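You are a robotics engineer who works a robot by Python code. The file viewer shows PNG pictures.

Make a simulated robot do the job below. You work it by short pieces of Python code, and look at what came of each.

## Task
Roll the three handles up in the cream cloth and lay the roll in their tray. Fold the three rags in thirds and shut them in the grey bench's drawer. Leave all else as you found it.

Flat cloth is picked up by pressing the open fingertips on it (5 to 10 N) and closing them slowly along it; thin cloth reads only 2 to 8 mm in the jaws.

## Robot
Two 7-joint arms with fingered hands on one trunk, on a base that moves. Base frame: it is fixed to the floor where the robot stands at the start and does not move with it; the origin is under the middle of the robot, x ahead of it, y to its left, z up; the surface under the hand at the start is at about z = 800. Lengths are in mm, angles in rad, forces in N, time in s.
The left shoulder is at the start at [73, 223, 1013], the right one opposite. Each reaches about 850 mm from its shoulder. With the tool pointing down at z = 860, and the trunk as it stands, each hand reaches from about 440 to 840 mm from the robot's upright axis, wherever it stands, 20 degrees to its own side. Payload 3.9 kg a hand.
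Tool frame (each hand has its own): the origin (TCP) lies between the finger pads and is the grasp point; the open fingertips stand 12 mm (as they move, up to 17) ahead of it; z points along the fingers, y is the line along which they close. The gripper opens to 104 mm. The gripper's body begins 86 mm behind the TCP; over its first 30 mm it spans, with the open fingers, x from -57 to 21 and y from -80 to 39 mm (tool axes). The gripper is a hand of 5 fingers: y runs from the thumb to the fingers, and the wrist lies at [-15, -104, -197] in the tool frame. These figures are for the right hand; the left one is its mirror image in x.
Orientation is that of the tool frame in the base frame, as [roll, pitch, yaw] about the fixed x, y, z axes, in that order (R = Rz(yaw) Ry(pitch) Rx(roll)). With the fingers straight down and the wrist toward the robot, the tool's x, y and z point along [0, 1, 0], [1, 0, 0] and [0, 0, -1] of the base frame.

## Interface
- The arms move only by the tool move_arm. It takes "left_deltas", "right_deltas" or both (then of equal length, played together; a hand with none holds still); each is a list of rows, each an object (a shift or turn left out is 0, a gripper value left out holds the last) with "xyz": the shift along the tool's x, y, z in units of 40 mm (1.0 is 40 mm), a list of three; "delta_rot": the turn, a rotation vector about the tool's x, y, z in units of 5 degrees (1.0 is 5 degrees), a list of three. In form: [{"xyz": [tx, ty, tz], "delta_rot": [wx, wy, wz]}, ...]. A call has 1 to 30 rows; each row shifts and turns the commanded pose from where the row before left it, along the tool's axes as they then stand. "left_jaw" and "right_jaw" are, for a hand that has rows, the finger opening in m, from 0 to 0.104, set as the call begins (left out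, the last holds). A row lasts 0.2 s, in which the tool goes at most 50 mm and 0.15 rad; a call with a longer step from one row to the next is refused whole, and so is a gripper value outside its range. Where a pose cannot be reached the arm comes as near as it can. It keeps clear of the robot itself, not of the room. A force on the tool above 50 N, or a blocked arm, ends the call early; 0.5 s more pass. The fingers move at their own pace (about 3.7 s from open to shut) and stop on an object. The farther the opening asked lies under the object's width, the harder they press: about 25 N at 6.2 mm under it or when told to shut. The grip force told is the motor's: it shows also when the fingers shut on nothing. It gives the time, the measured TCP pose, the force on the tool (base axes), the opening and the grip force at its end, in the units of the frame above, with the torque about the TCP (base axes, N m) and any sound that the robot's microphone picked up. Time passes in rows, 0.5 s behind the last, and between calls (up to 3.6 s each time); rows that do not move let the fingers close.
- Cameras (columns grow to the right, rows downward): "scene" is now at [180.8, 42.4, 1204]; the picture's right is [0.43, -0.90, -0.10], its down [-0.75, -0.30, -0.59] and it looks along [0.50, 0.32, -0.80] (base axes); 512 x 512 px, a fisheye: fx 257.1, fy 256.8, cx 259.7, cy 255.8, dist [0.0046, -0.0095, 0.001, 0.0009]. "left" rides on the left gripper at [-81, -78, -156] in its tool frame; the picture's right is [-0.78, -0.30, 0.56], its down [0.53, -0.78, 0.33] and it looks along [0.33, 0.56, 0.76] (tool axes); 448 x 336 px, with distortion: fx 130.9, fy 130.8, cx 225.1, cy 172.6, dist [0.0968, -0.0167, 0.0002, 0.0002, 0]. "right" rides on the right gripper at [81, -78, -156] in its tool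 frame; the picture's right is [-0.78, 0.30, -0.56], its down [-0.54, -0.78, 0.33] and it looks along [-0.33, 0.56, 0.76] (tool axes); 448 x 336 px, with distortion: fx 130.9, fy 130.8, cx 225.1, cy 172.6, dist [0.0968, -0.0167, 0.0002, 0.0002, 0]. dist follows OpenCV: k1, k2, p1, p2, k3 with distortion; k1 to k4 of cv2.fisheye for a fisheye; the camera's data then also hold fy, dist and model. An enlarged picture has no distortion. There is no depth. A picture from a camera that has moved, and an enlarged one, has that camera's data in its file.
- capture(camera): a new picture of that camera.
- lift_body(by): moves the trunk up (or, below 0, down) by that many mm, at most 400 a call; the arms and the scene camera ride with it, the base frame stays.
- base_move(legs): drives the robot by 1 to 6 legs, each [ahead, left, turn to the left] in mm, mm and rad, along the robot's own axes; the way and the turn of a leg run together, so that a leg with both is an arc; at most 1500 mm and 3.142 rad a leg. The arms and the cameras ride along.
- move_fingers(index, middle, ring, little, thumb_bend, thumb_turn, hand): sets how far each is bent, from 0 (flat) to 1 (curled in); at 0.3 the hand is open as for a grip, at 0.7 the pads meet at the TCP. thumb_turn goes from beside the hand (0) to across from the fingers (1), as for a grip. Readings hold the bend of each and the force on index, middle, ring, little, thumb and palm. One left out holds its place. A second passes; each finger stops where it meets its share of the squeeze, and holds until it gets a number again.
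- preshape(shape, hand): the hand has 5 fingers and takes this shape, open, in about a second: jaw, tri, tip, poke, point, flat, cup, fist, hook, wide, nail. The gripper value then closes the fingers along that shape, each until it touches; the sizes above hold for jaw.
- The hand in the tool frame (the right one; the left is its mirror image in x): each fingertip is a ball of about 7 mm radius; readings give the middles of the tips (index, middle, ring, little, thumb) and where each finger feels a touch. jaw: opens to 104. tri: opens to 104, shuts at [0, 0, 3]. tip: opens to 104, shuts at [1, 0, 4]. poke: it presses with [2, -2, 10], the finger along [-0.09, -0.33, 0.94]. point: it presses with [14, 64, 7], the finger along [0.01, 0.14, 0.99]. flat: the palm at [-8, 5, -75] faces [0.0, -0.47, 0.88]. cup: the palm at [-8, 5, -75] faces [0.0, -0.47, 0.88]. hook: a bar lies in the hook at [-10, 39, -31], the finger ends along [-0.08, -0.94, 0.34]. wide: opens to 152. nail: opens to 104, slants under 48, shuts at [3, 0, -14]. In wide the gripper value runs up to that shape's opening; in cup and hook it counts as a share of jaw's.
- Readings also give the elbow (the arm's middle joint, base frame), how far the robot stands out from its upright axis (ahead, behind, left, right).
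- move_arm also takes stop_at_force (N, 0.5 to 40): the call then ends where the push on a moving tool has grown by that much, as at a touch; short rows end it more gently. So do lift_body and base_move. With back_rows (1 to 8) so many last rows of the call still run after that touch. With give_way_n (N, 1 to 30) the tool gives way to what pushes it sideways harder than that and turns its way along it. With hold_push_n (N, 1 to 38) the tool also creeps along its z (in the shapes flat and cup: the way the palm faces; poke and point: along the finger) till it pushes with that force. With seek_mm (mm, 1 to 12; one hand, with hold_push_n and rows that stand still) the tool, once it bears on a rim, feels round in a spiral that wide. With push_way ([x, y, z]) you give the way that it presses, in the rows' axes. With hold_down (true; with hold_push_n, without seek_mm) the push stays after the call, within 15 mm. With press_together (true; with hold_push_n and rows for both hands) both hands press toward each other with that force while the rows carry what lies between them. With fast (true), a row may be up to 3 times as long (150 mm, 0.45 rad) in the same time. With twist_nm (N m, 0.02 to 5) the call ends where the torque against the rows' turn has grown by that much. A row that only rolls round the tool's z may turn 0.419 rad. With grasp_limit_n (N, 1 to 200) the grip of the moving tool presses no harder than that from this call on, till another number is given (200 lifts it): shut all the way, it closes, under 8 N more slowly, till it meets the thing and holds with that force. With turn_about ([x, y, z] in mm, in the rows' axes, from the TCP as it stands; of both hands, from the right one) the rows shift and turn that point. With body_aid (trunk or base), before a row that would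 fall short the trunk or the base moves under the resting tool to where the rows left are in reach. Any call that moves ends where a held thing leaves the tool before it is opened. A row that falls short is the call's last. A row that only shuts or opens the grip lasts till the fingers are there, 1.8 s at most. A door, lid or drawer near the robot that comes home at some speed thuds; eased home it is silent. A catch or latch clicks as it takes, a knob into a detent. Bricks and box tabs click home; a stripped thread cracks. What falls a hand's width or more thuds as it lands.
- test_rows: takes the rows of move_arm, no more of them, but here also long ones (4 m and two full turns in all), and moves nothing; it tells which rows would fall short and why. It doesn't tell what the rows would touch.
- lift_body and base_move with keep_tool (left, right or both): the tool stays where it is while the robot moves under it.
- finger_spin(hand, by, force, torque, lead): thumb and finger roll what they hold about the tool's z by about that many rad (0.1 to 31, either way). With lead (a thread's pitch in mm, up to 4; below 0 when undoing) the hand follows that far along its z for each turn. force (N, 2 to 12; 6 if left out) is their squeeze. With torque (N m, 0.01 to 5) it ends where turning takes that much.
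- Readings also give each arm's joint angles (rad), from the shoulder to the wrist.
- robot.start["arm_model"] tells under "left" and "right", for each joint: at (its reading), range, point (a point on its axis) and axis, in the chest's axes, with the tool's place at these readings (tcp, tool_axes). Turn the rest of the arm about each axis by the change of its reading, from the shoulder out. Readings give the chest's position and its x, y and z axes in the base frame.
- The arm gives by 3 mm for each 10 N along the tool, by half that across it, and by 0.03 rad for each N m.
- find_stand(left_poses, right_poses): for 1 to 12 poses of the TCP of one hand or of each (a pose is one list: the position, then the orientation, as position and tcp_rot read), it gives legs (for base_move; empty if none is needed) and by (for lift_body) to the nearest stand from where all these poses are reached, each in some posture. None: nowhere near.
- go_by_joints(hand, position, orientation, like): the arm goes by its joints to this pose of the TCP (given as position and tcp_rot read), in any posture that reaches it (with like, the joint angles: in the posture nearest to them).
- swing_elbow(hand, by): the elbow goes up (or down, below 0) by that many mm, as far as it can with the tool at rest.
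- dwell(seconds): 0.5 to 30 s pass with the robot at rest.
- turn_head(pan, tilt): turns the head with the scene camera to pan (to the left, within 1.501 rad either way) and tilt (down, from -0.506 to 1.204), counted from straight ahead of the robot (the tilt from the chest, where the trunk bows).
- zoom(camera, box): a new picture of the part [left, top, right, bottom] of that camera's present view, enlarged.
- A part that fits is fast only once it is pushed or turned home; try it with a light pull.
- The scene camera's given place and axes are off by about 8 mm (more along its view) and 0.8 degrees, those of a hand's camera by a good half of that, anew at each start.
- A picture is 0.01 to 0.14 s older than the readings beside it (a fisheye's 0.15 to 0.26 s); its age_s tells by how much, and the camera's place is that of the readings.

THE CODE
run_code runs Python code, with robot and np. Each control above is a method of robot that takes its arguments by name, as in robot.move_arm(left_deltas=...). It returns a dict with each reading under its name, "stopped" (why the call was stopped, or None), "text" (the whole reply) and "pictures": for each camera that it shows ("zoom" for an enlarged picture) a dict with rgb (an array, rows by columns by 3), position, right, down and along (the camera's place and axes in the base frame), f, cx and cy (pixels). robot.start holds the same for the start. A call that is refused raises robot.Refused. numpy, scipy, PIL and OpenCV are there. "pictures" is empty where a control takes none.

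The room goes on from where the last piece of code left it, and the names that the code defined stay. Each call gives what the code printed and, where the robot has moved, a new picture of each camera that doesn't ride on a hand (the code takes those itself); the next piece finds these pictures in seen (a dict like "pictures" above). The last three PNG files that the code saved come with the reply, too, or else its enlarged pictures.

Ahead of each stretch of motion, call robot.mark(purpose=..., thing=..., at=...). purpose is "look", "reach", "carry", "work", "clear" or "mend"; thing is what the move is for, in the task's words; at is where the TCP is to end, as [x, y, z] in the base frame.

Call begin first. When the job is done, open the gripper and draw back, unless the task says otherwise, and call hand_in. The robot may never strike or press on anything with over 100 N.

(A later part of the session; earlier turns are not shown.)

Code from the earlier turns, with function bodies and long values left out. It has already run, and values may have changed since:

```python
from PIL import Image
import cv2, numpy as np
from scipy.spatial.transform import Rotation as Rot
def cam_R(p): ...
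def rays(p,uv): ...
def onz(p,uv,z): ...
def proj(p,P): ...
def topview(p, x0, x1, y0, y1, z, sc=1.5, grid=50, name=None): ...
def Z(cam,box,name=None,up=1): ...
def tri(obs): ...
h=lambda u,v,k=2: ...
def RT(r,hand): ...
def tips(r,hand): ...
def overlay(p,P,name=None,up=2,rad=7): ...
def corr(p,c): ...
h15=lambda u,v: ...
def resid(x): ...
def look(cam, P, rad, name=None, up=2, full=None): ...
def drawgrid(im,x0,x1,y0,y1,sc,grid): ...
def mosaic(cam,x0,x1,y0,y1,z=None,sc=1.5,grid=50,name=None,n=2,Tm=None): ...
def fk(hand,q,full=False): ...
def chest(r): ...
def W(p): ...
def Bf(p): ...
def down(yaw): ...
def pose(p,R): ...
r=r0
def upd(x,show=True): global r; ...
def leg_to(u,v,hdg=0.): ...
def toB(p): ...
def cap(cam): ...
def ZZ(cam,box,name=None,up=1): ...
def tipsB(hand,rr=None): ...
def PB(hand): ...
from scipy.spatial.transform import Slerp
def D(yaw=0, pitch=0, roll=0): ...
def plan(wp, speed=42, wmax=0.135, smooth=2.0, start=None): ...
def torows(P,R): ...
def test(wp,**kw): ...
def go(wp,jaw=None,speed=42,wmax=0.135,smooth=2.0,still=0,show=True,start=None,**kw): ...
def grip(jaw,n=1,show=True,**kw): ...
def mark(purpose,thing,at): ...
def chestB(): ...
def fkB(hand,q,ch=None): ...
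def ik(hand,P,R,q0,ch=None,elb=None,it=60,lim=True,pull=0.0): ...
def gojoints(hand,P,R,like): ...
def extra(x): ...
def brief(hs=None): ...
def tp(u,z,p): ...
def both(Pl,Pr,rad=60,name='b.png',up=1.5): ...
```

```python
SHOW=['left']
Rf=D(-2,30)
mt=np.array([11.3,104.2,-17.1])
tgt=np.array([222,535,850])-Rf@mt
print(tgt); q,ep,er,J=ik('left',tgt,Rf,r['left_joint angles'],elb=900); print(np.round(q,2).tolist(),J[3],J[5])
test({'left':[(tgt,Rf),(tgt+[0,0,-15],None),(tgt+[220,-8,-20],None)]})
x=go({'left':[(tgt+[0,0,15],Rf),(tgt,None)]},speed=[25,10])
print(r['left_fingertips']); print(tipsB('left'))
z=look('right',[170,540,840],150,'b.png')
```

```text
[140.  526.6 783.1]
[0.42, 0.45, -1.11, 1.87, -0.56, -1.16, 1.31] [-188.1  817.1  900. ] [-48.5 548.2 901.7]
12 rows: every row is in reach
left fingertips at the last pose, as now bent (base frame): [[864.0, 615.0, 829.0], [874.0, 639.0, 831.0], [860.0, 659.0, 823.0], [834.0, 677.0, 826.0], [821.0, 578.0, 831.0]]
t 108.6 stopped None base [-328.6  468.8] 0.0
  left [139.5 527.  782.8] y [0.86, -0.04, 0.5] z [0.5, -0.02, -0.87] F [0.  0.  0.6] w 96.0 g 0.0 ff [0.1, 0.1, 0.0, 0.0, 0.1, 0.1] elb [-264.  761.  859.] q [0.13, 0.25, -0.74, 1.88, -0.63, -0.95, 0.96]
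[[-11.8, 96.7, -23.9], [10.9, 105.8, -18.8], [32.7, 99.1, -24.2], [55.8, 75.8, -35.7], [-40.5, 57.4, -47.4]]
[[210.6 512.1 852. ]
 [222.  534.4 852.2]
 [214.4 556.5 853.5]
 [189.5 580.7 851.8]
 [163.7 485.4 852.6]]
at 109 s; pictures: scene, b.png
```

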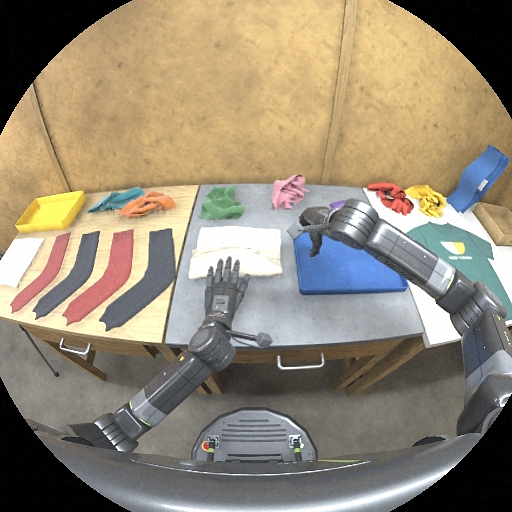

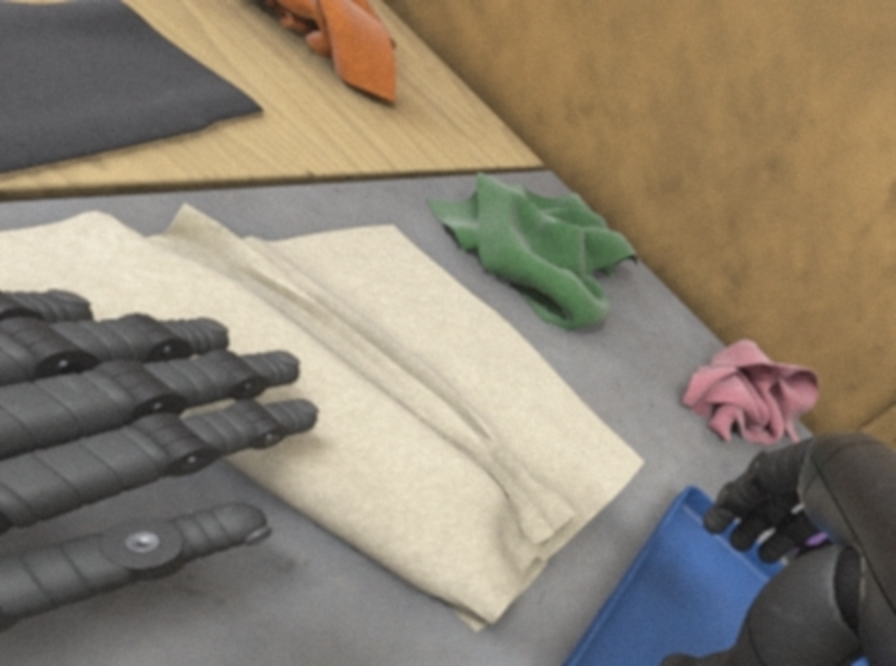

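```python
def simpath(hand,wps,n=6):
    q=np.array(r[hand+'_joint angles']); P0,R0_=PB(hand)
    for P,R in wps:
        R=R0_ if R is None else R
        sl=Slerp([0,1],Rot.from_matrix([R0_,R]))
        for t in np.linspace(0,1,n+1)[1:]:
            q,ep,er,J=ik(hand,P0+(np.array(P)-P0)*t,sl(t).as_matrix(),q)
        print(np.round(q,2).tolist(),round(ep,1),round(er,2),'elb',J[3].round(),'wr',J[5].round()); P0,R0_=np.array(P,float),R
P,_=PB('left')
simpath('left',[(P+[0,0,-17],None),(P+[70,-3,-18],None),(P+[140,-6,-19],None),(P+[220,-8,-20],None)])
```

```text
[0.12, 0.24, -0.74, 1.83, -0.66, -0.9, 1.0] 0.0 0.0 elb [-268.  758.  859.] wr [-49. 550. 884.]
[0.3, 0.19, -0.71, 1.61, -0.57, -0.83, 0.99] 0.0 0.0 elb [-212.  740.  868.] wr [ 21. 547. 883.]
[0.47, 0.12, -0.7, 1.34, -0.52, -0.73, 1.0] 0.0 0.0 elb [-157.  718.  888.] wr [ 91. 544. 882.]
[0.71, 0.0, -0.67, 0.91, -0.54, -0.54, 1.06] 0.0 0.0 elb [-94. 680. 930.] wr [171. 542. 881.]
at 109 s; pictures: none, as the robot has not moved
```

```python
mark('work','the roll, roll it up',P+[220,-10,-17])
x=go({'left':[(P+[0,0,-22],None)]},speed=5,smooth=0,stop_at_force=2)
P,_=PB('left'); print(tipsB('left')[:,2])
x=go({'left':[(P+[110,-5,0],None)]},speed=10,hold_push_n=3.5)
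print(tipsB('left'))
m=mosaic('scene',100,480,340,720,z=812,sc=1.8,name='a.png',n=2)
z=look('right',[270,520,820],170,'b.png')
```

```text
t 110.5 stopped None base [-328.6  468.8] 0.0
  left [139.9 526.9 761.5] y [0.86, -0.04, 0.5] z [0.5, -0.02, -0.86] F [0.  0.3 2.1] w 0.0 g 0.0 ff [0.0, 0.0, 0.0, 0.1, 0.0, 0.0] elb [-269.  758.  857.] q [0.11, 0.24, -0.74, 1.82, -0.68, -0.89, 1.01]
[831.9 831.1 832.4 830.6 831.4]
t 113.6 stopped None base [-328.6  468.8] 0.0
  left [249.2 522.2 764.8] y [0.86, -0.03, 0.51] z [0.51, -0.03, -0.86] F [-0.8  1.2  5.1] w 96.0 g 0.0 ff [0.1, 0.0, 0.1, 0.0, 0.0, 0.0] elb [-185.  726.  875.] q [0.38, 0.13, -0.68, 1.47, -0.55, -0.76, 0.97]
[[319.5 509.3 834.1]
 [331.3 530.2 834.5]
 [321.5 552.7 834.7]
 [298.7 575.6 836.1]
 [272.6 481.7 834.7]]
at 114 s; pictures: scene, a.png, b.png
```

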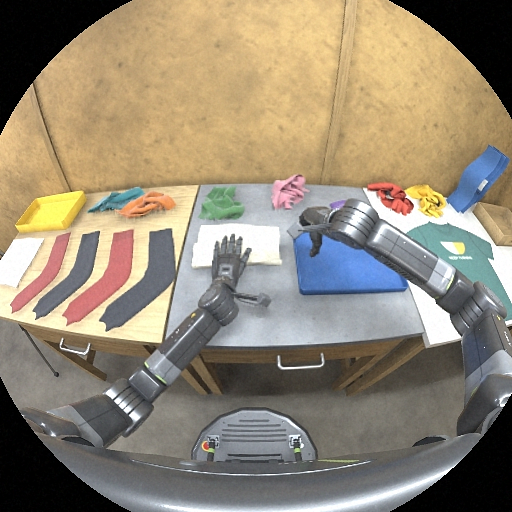

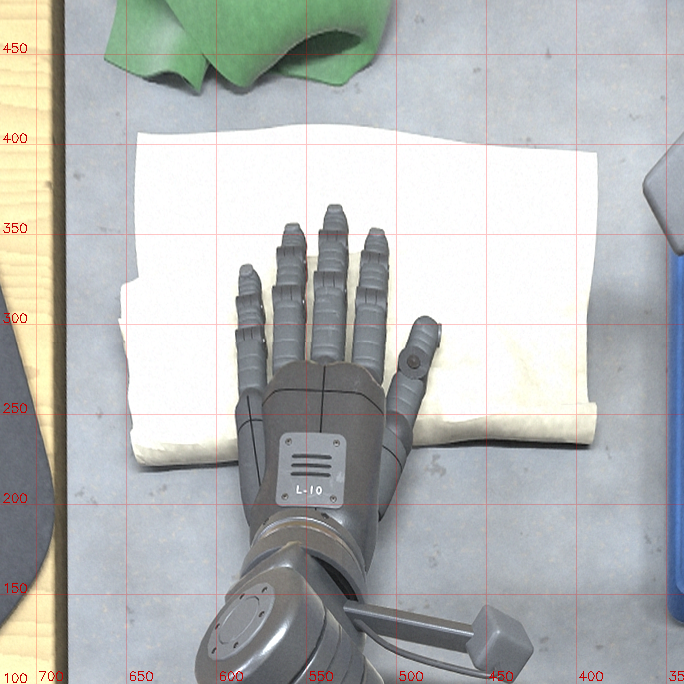

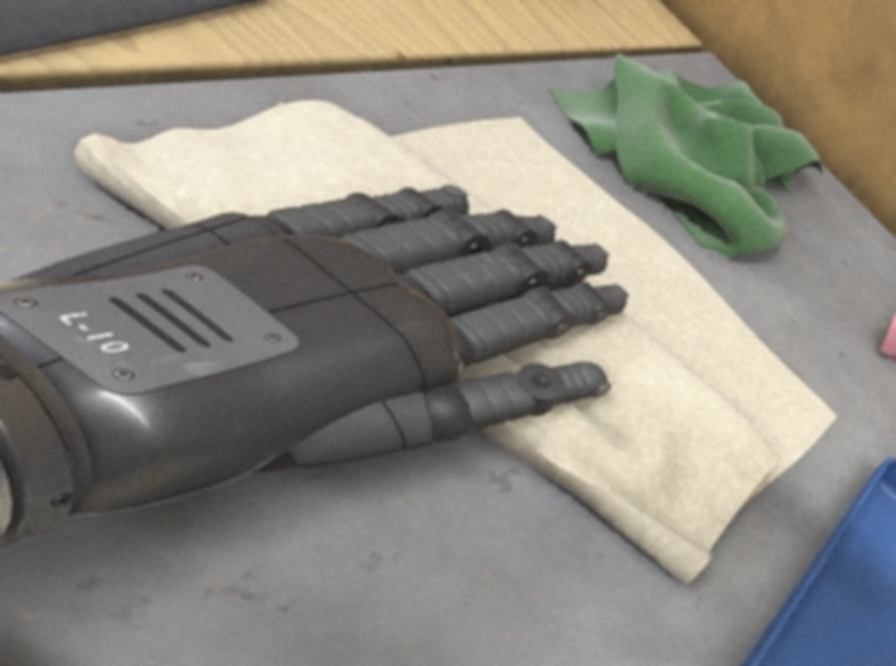

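```python
z=look('right',[285,440,815],75,'b.png')
z=look('left',[260,480,820],110,'c.png')
z=look('scene',[290,520,815],150,'a.png')
print(r['left_bend'])
```

```text
[0.0, 0.0, 0.0, 0.0, 0.7, 0.0]
at 114 s; pictures: b.png, c.png, a.png
```

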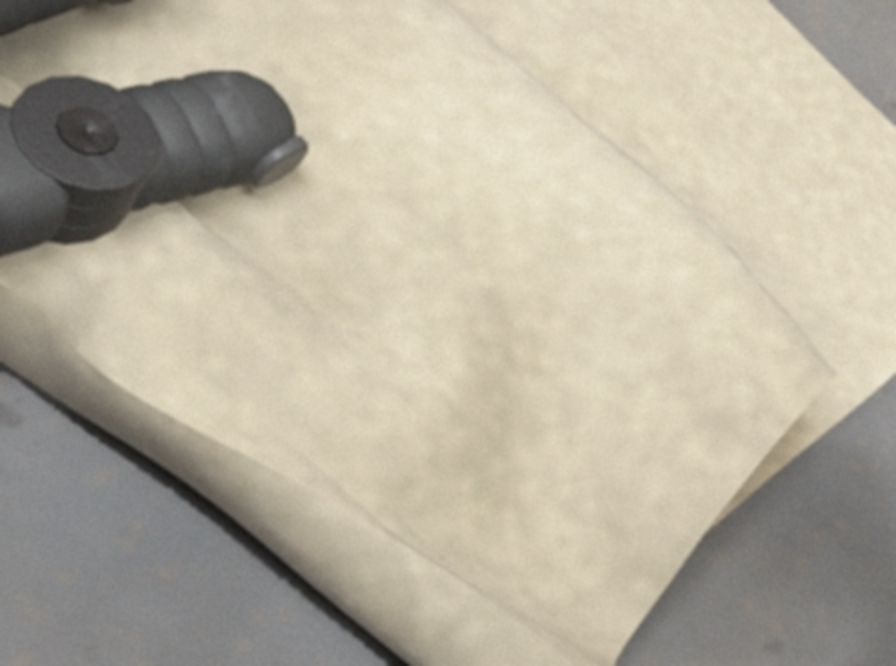

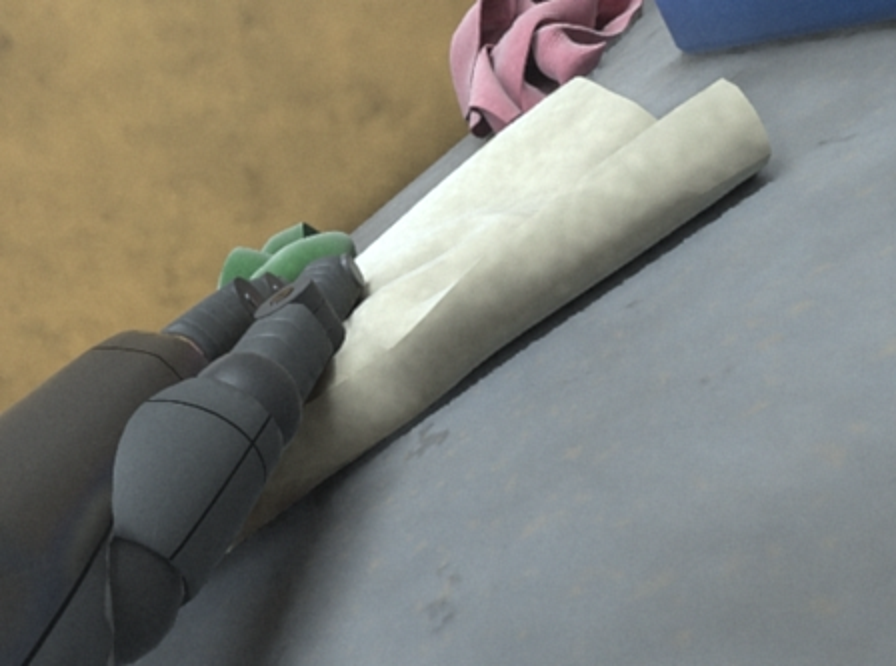

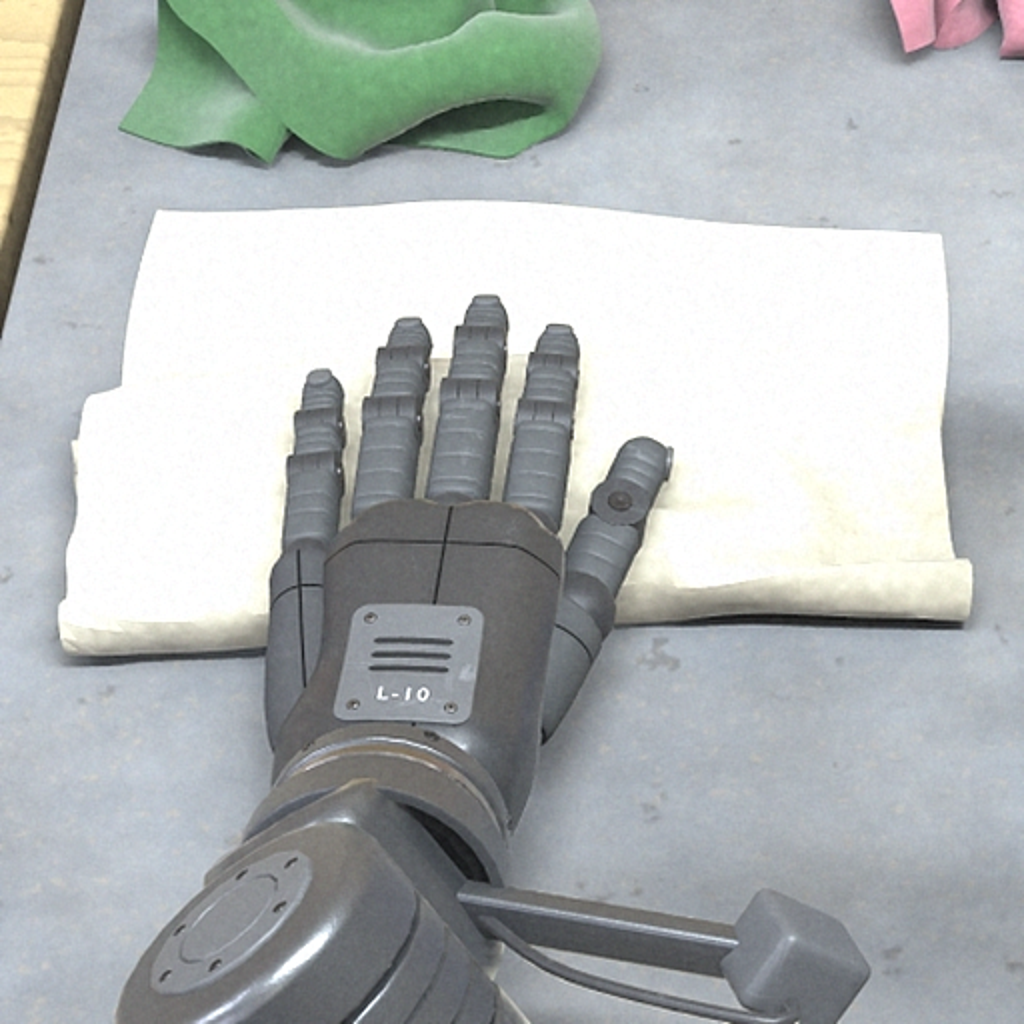

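```python
def enh(im,lo=None,hi=None):
    g=cv2.cvtColor(im,cv2.COLOR_RGB2GRAY).astype(float); lo=np.percentile(g,35) if lo is None else lo; hi=np.percentile(g,99.7) if hi is None else hi
    return np.clip((im.astype(float)-lo)/(hi-lo)*255,0,255).astype(np.uint8)
m=mosaic('right',180,450,360,680,z=822,sc=3,n=2)
Image.fromarray(drawgrid(enh(m,130,245),180,450,360,680,3,50)).save('a.png')
m=mosaic('scene',180,450,360,680,z=822,sc=3,n=2)
Image.fromarray(drawgrid(enh(m,215,256),180,450,360,680,3,50)).save('b.png')
```

```text
at 114 s; pictures: a.png, b.png
```

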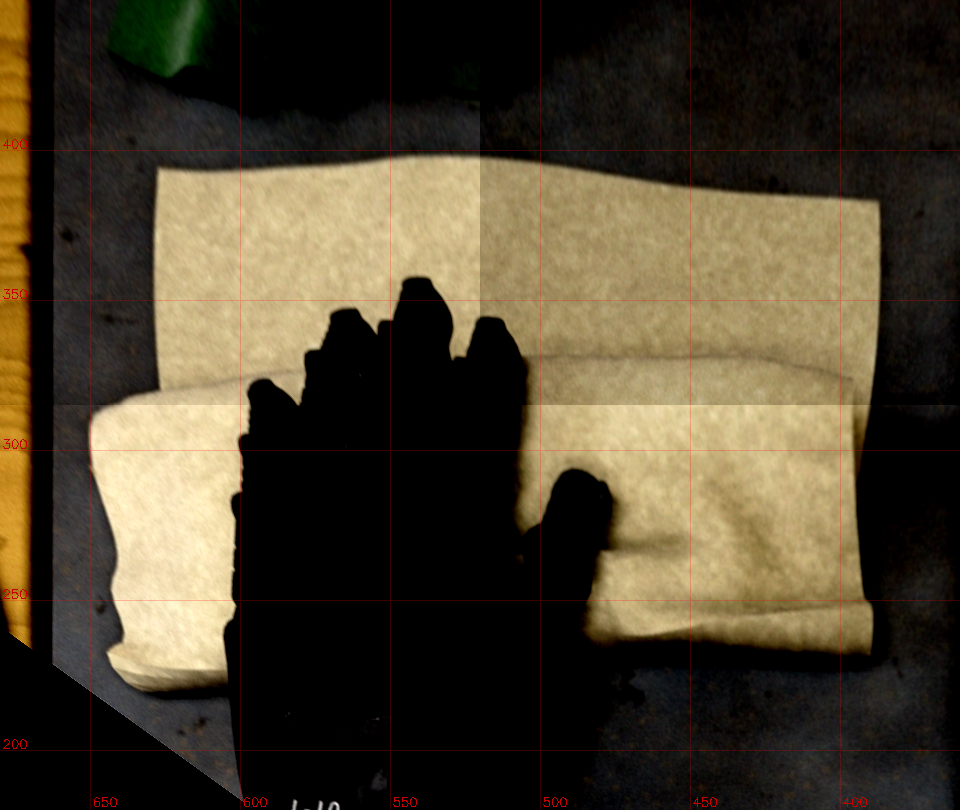

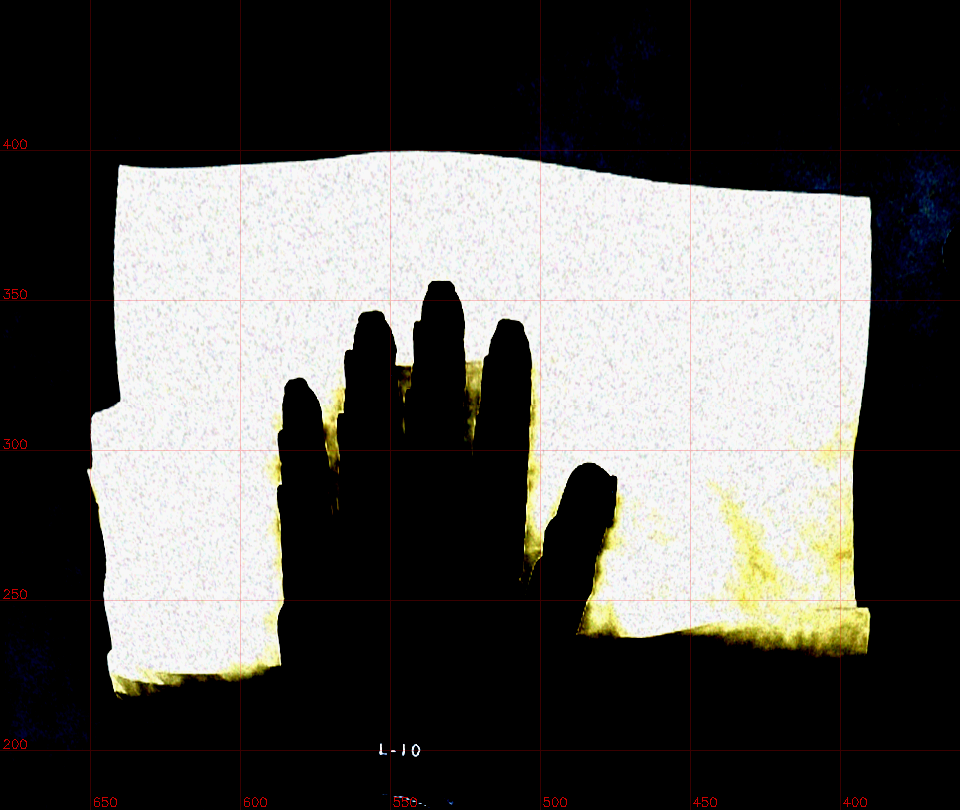

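```python
P,_=PB('left')
mark('work','the roll, draw it snug',[180,521,790])
x=go({'left':[(P+[3,0,30],None),([325,519,815],None)]},speed=[12,22])
x=upd(robot.preshape(shape='hook',hand='left'))
print(r['left_fingertips'],r['left_bend']); print(tipsB('left'))
z=look('right',[300,520,840],150,'b.png')
m=mosaic('right',180,450,360,680,z=822,sc=3,n=1)
Image.fromarray(drawgrid(enh(m,60,245),180,450,360,680,3,50)).save('a.png')
```

```text
t 116.4 stopped None base [-328.6  468.8] 0.0
  left [324.4 519.4 813. ] y [0.86, -0.04, 0.5] z [0.5, -0.02, -0.86] F [0.3 0.2 0.6] w 96.0 g 0.2 ff [0.0, 0.0, 0.0, 0.0, 0.0, 0.1] elb [-121.  706.  909.] q [0.6, 0.08, -0.65, 1.29, -0.39, -0.76, 0.86]
t 117.3 stopped None base [-328.6  468.8] 0.0
  left [324.5 519.5 813. ] y [0.86, -0.04, 0.5] z [0.5, -0.02, -0.86] F [0.1 0.1 0.6] w 40.0 g 0.2 ff [0.0, 0.0, 0.1, 0.0, 0.0, 0.0] elb [-121.  706.  909.] q [0.6, 0.08, -0.65, 1.29, -0.39, -0.76, 0.86]
[[-8.0, 34.6, -16.4], [10.1, 38.8, -9.1], [27.5, 35.6, -13.4], [46.9, 23.7, -29.4], [-47.6, 49.0, -43.4]] [0.58, 0.5, 0.53, 0.64, 0.73, 0.1]
[[345.7 510.7 844.6]
 [353.8 528.5 840.4]
 [349.6 546.1 842.5]
 [332.1 566.2 850.2]
 [342.9 471.2 875.3]]
at 117 s; pictures: scene, b.png, a.png
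```

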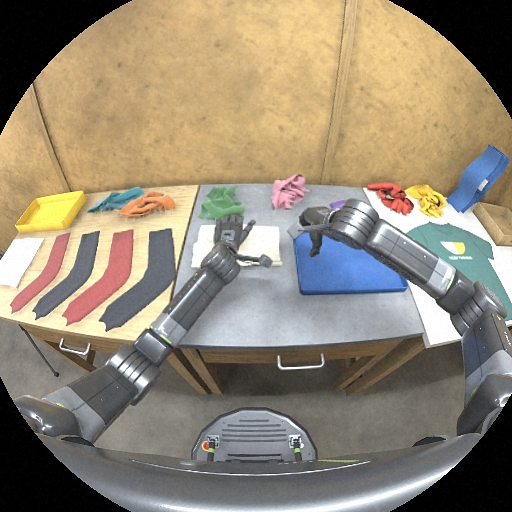

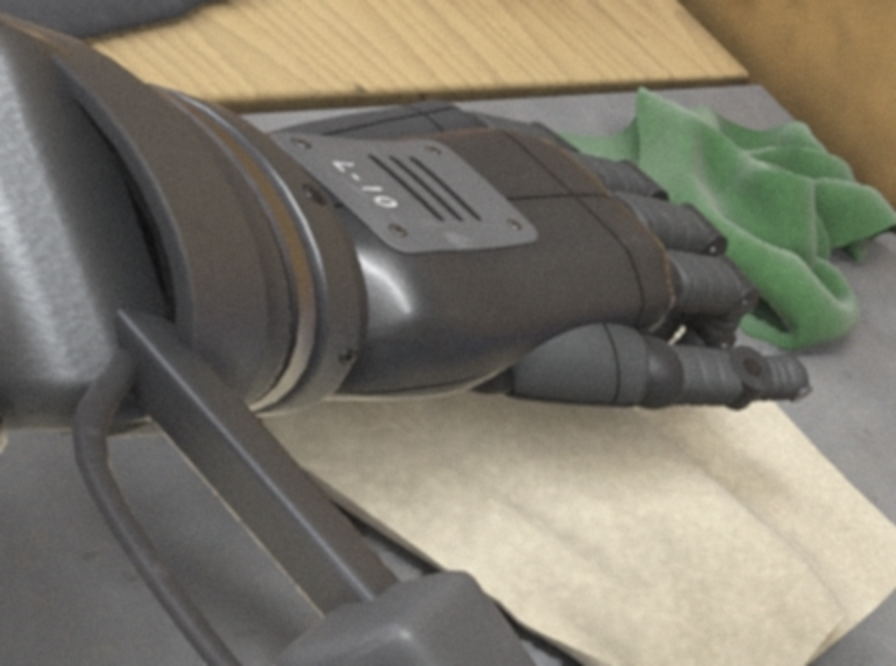

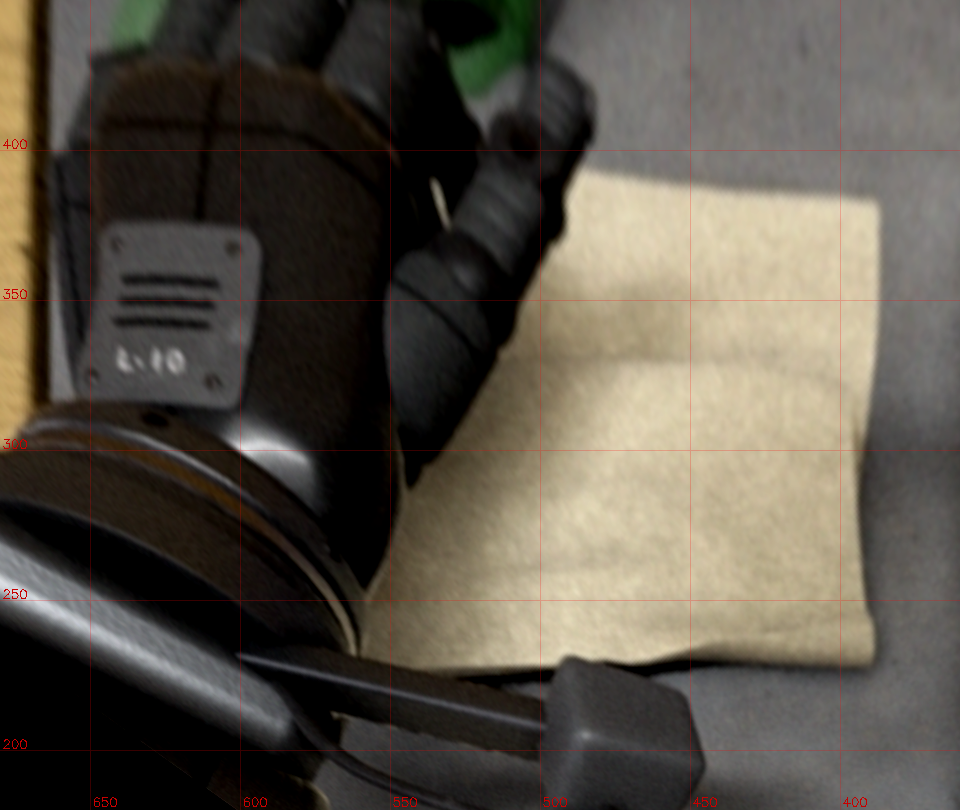

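```python
P,_=PB('left')
x=go({'left':[(P+[0,0,-28],None),(P+[-60,2,-28],None)]},speed=[9,8],smooth=1.5)
print(tipsB('left'))
m=mosaic('right',130,450,360,680,z=822,sc=3,n=1)
Image.fromarray(drawgrid(enh(m,60,245),130,450,360,680,3,50)).save('a.png')
m=mosaic('scene',130,450,360,680,z=822,sc=3,n=1,name='b.png')
```

```text
t 120.2 stopped None base [-328.6  468.8] 0.0
  left [265.2 521.2 784.8] y [0.86, -0.04, 0.5] z [0.5, -0.02, -0.86] F [ 1.3 -0.1  0.8] w 40.0 g 0.0 ff [0.0, 0.0, 0.0, 0.1, 0.1, 0.0] elb [-170.  721.  880.] q [0.43, 0.12, -0.66, 1.47, -0.49, -0.79, 0.9]
[[285.6 512.2 815.6]
 [292.  530.2 811.9]
 [286.3 548.2 813.2]
 [271.3 567.8 821.7]
 [283.8 470.4 846. ]]
at 120 s; pictures: scene, a.png, b.png
```

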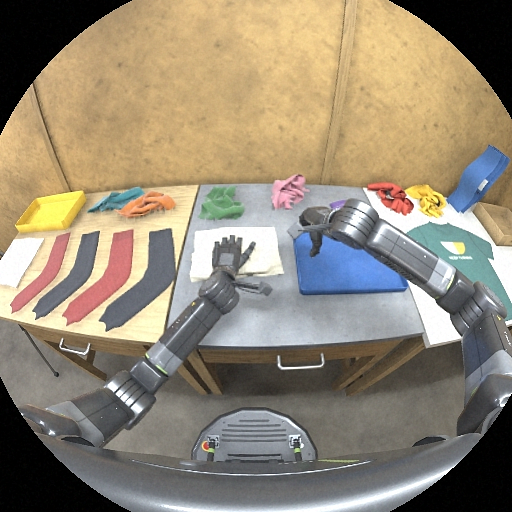

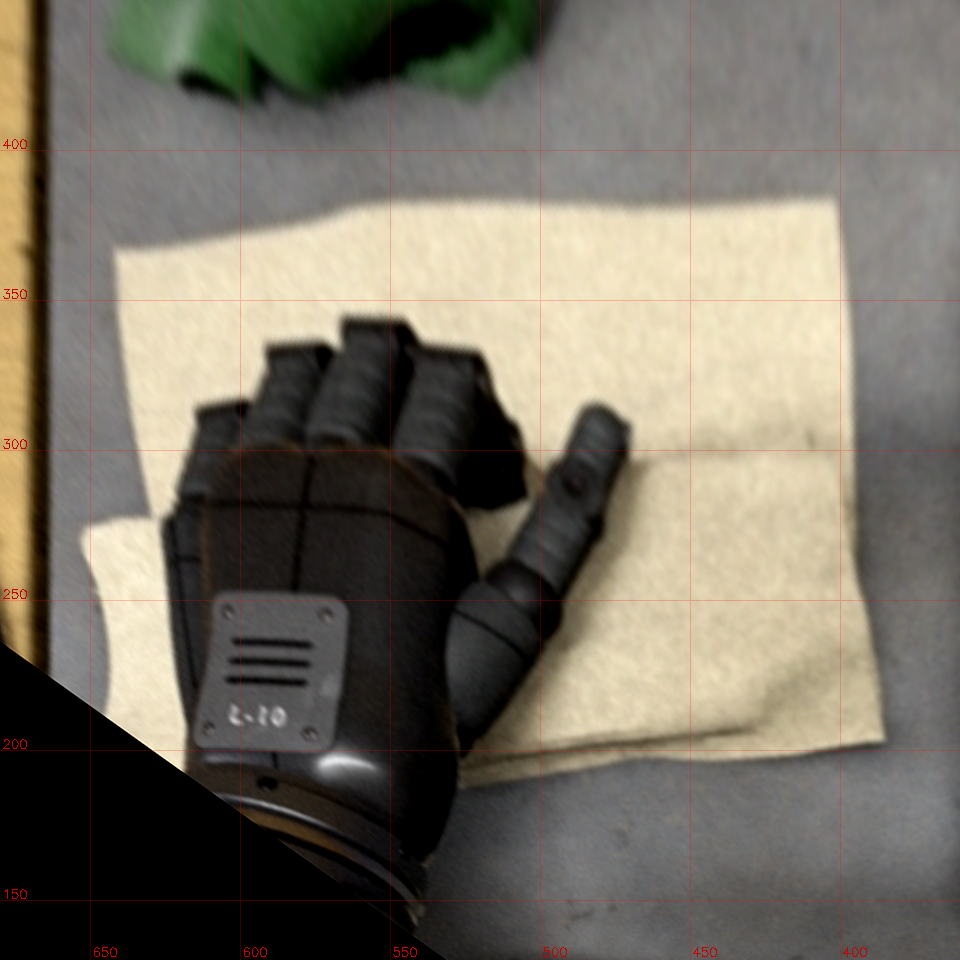

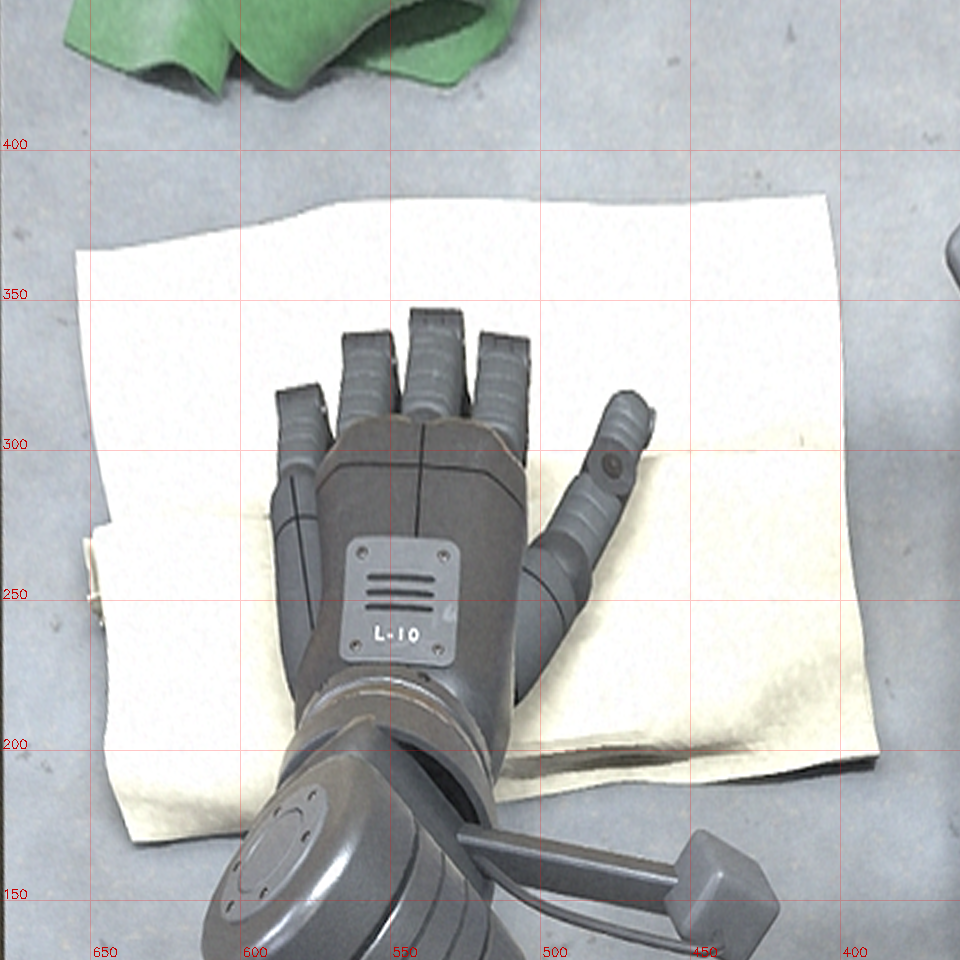

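```python
P,_=PB('left')
mark('mend','the roll, grip it to draw it snug',[240,528,819])
x=go({'left':[(P+[14,0,35],None),([241,528,868],D(4,0))]},speed=[12,22])
x=upd(robot.preshape(shape='jaw',hand='left'))
m=mosaic('right',130,450,360,680,z=818,sc=3,n=1)
Image.fromarray(drawgrid(enh(m,60,245),130,450,360,680,3,50)).save('a.png')
m=mosaic('left',130,450,360,680,z=818,sc=3,n=1)
Image.fromarray(drawgrid(enh(m,60,255),130,450,360,680,3,50)).save('b.png')
z=look('right',[240,440,815],90,'c.png')
```

```text
t 122.6 stopped None base [-328.6  468.8] 0.0
  left [240.6 527.3 868.2] y [1.0, 0.07, -0.0] z [-0.0, 0.0, -1.0] F [-0.1  0.5  0.3] w 40.0 g 0.1 ff [0.0, 0.0, 0.0, 0.0, 0.1, 0.1] elb [-71. 729. 955.] q [0.81, 0.15, -0.73, 1.52, 0.16, -1.56, 0.77]
t 123.5 stopped None base [-328.6  468.8] 0.0
  left [240.9 527.5 868.2] y [1.0, 0.07, -0.0] z [-0.0, 0.0, -1.0] F [-0.2  0.3  0.3] w 95.4 g 0.2 ff [0.1, 0.0, 0.1, 0.0, 0.0, 0.0] elb [-71. 729. 955.] q [0.81, 0.15, -0.73, 1.52, 0.16, -1.56, 0.77]
at 124 s; pictures: scene, a.png, b.png, c.png
```

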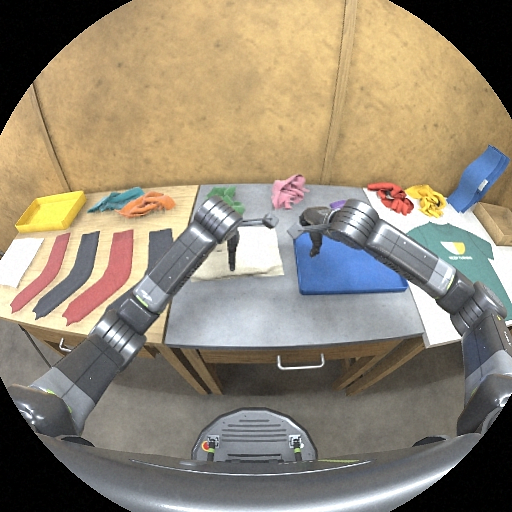

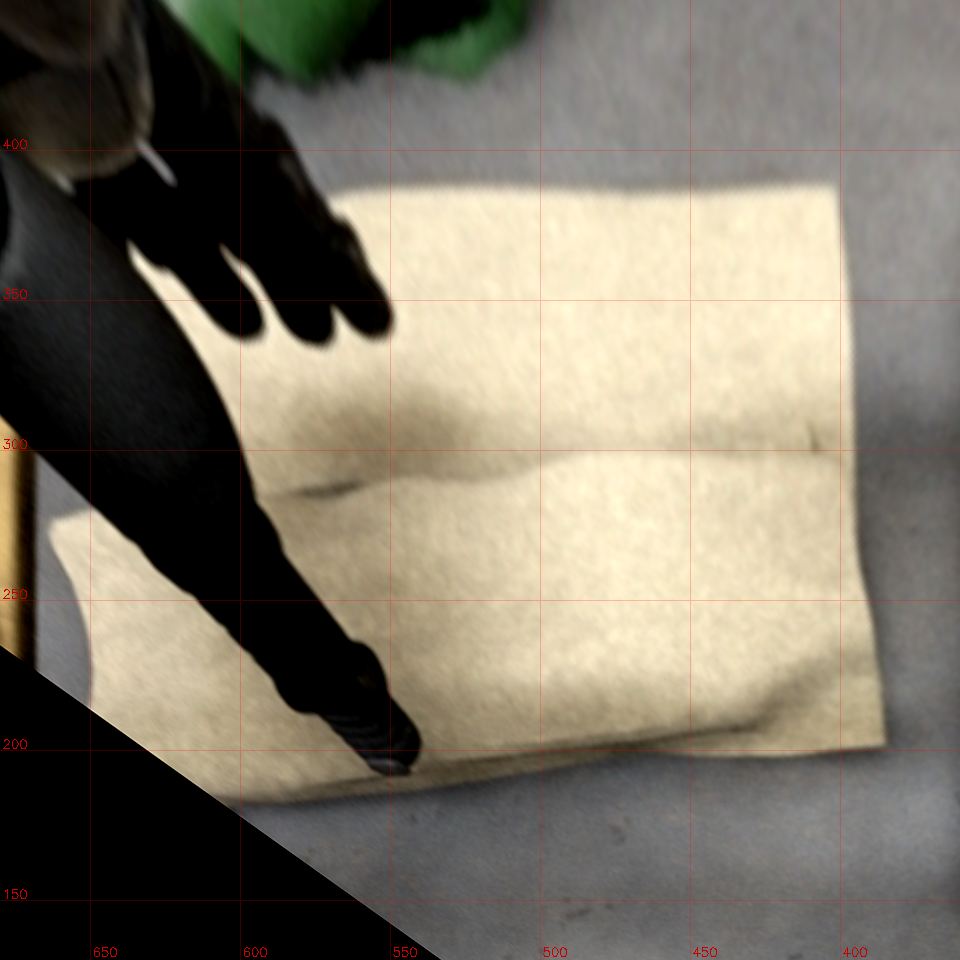

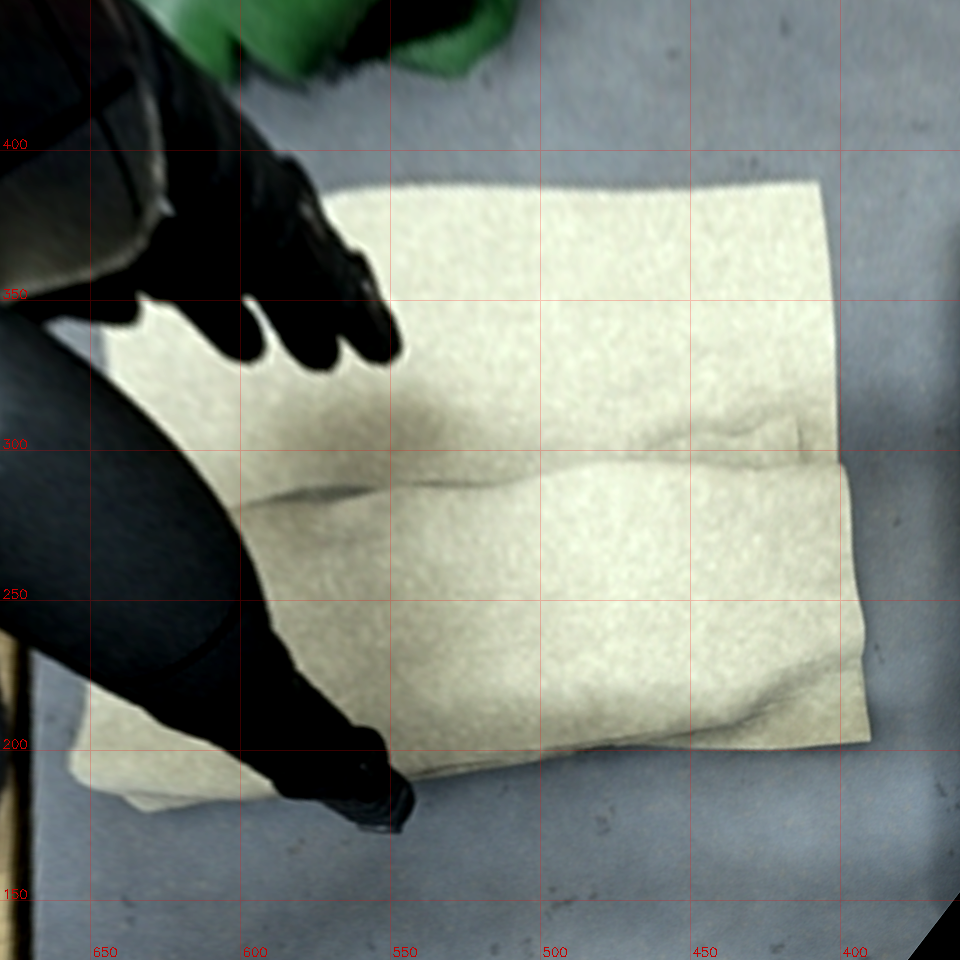

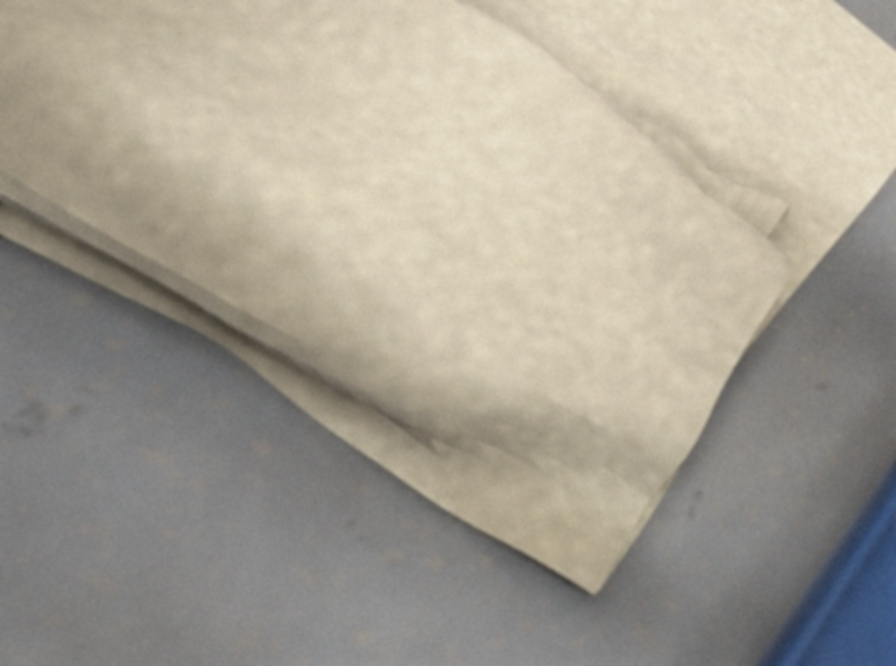

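```python
x=go({'left':[([242,529,818.5],D(7,0))]},speed=12,jaw=104)
x=grip({'left':40},n=3,grasp_limit_n=12)
print(r['left_fingertips'])
z=look('right',[240,500,820],120,'c.png')
z=look('left',[240,500,820],120,'b.png')
```

```text
t 126.0 stopped None base [-328.6  468.8] 0.0
  left [241.6 528.9 818.4] y [0.99, 0.12, -0.0] z [-0.0, -0.0, -1.0] F [0.3 0.5 0.8] w 101.4 g 0.1 ff [0.1, 0.0, 0.0, 0.0, 0.1, 0.1] elb [-86. 726. 939.] q [0.74, 0.14, -0.75, 1.45, 0.1, -1.45, 0.83]
t 127.7 stopped None base [-328.6  468.8] 0.0
  left [241.4 529.1 819.4] y [0.99, 0.12, -0.0] z [-0.0, -0.0, -1.0] F [-1.2 -0.   3.1] w 72.6 g 12.5 ff [0.0, 0.0, 0.0, 0.0, 0.7, 0.1] elb [-85. 726. 939.] q [0.75, 0.14, -0.75, 1.45, 0.1, -1.45, 0.82]
   + left_mean force [-0.23, 0.29, 1.64]
   + left_touch [None, None, None, None, [0.0, -43.3, 5.3]]
   + right_mean force [0.12, 0.26, -0.36]
[[-5.8, 41.8, 3.8], [11.1, 38.6, 4.1], [28.6, 36.2, 1.9], [42.7, 36.4, -11.7], [-0.8, -48.0, 3.5]]
at 128 s; pictures: scene, c.png, b.png
```

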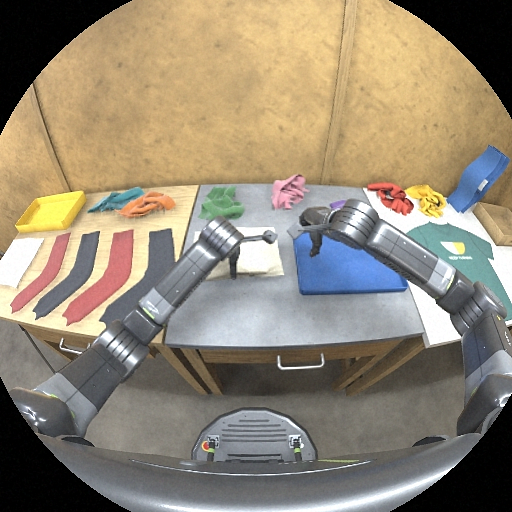

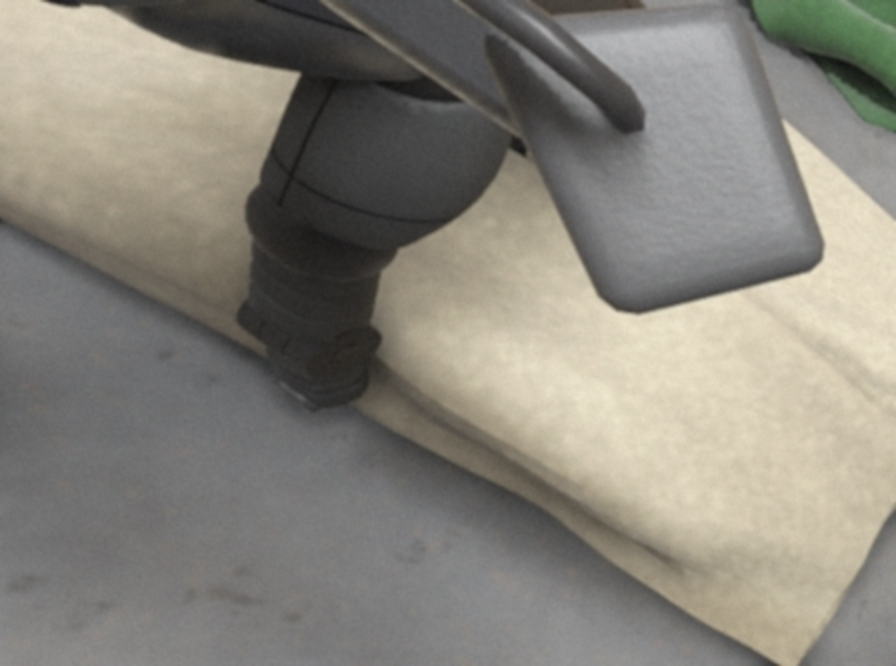

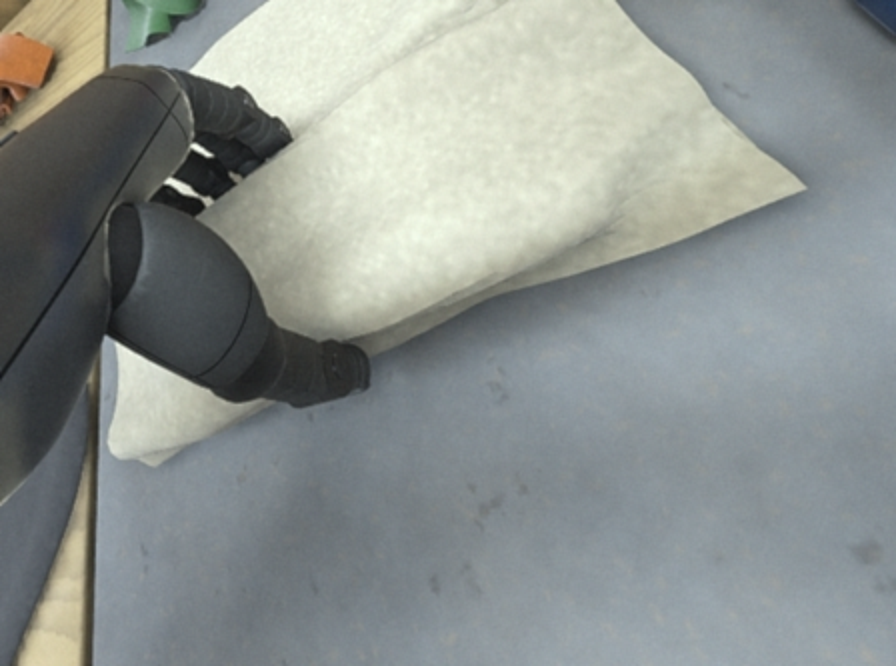

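```python
mark('mend','the roll, let its inner edge hang straight',[250,528,915])
x=go({'left':[([243,529,850],None),([250,528,915],D(2,5))]},speed=[10,18])
z=look('right',[260,500,860],150,'c.png')
z=look('scene',[260,530,860],170,'a.png')
```

```text
t 129.1 stopped stopped in row 6 (left hand): the held thing left the tool; the commanded pose is now the measured one base [-328.6  468.8] 0.0
  left [246.  528.5 872.2] y [1.0, 0.1, 0.03] z [0.03, -0.0, -1.0] F [-0.2  0.4  0.3] w 46.4 g 0.1 ff [0.0, 0.1, 0.0, 0.1, 0.0, 0.0] elb [-72. 726. 953.] q [0.8, 0.14, -0.72, 1.53, 0.13, -1.54, 0.78]
   + stopped in row 6 (left hand) the held thing left the tool; the commanded pose is now the measured one
at 129 s; pictures: scene, c.png, a.png
```

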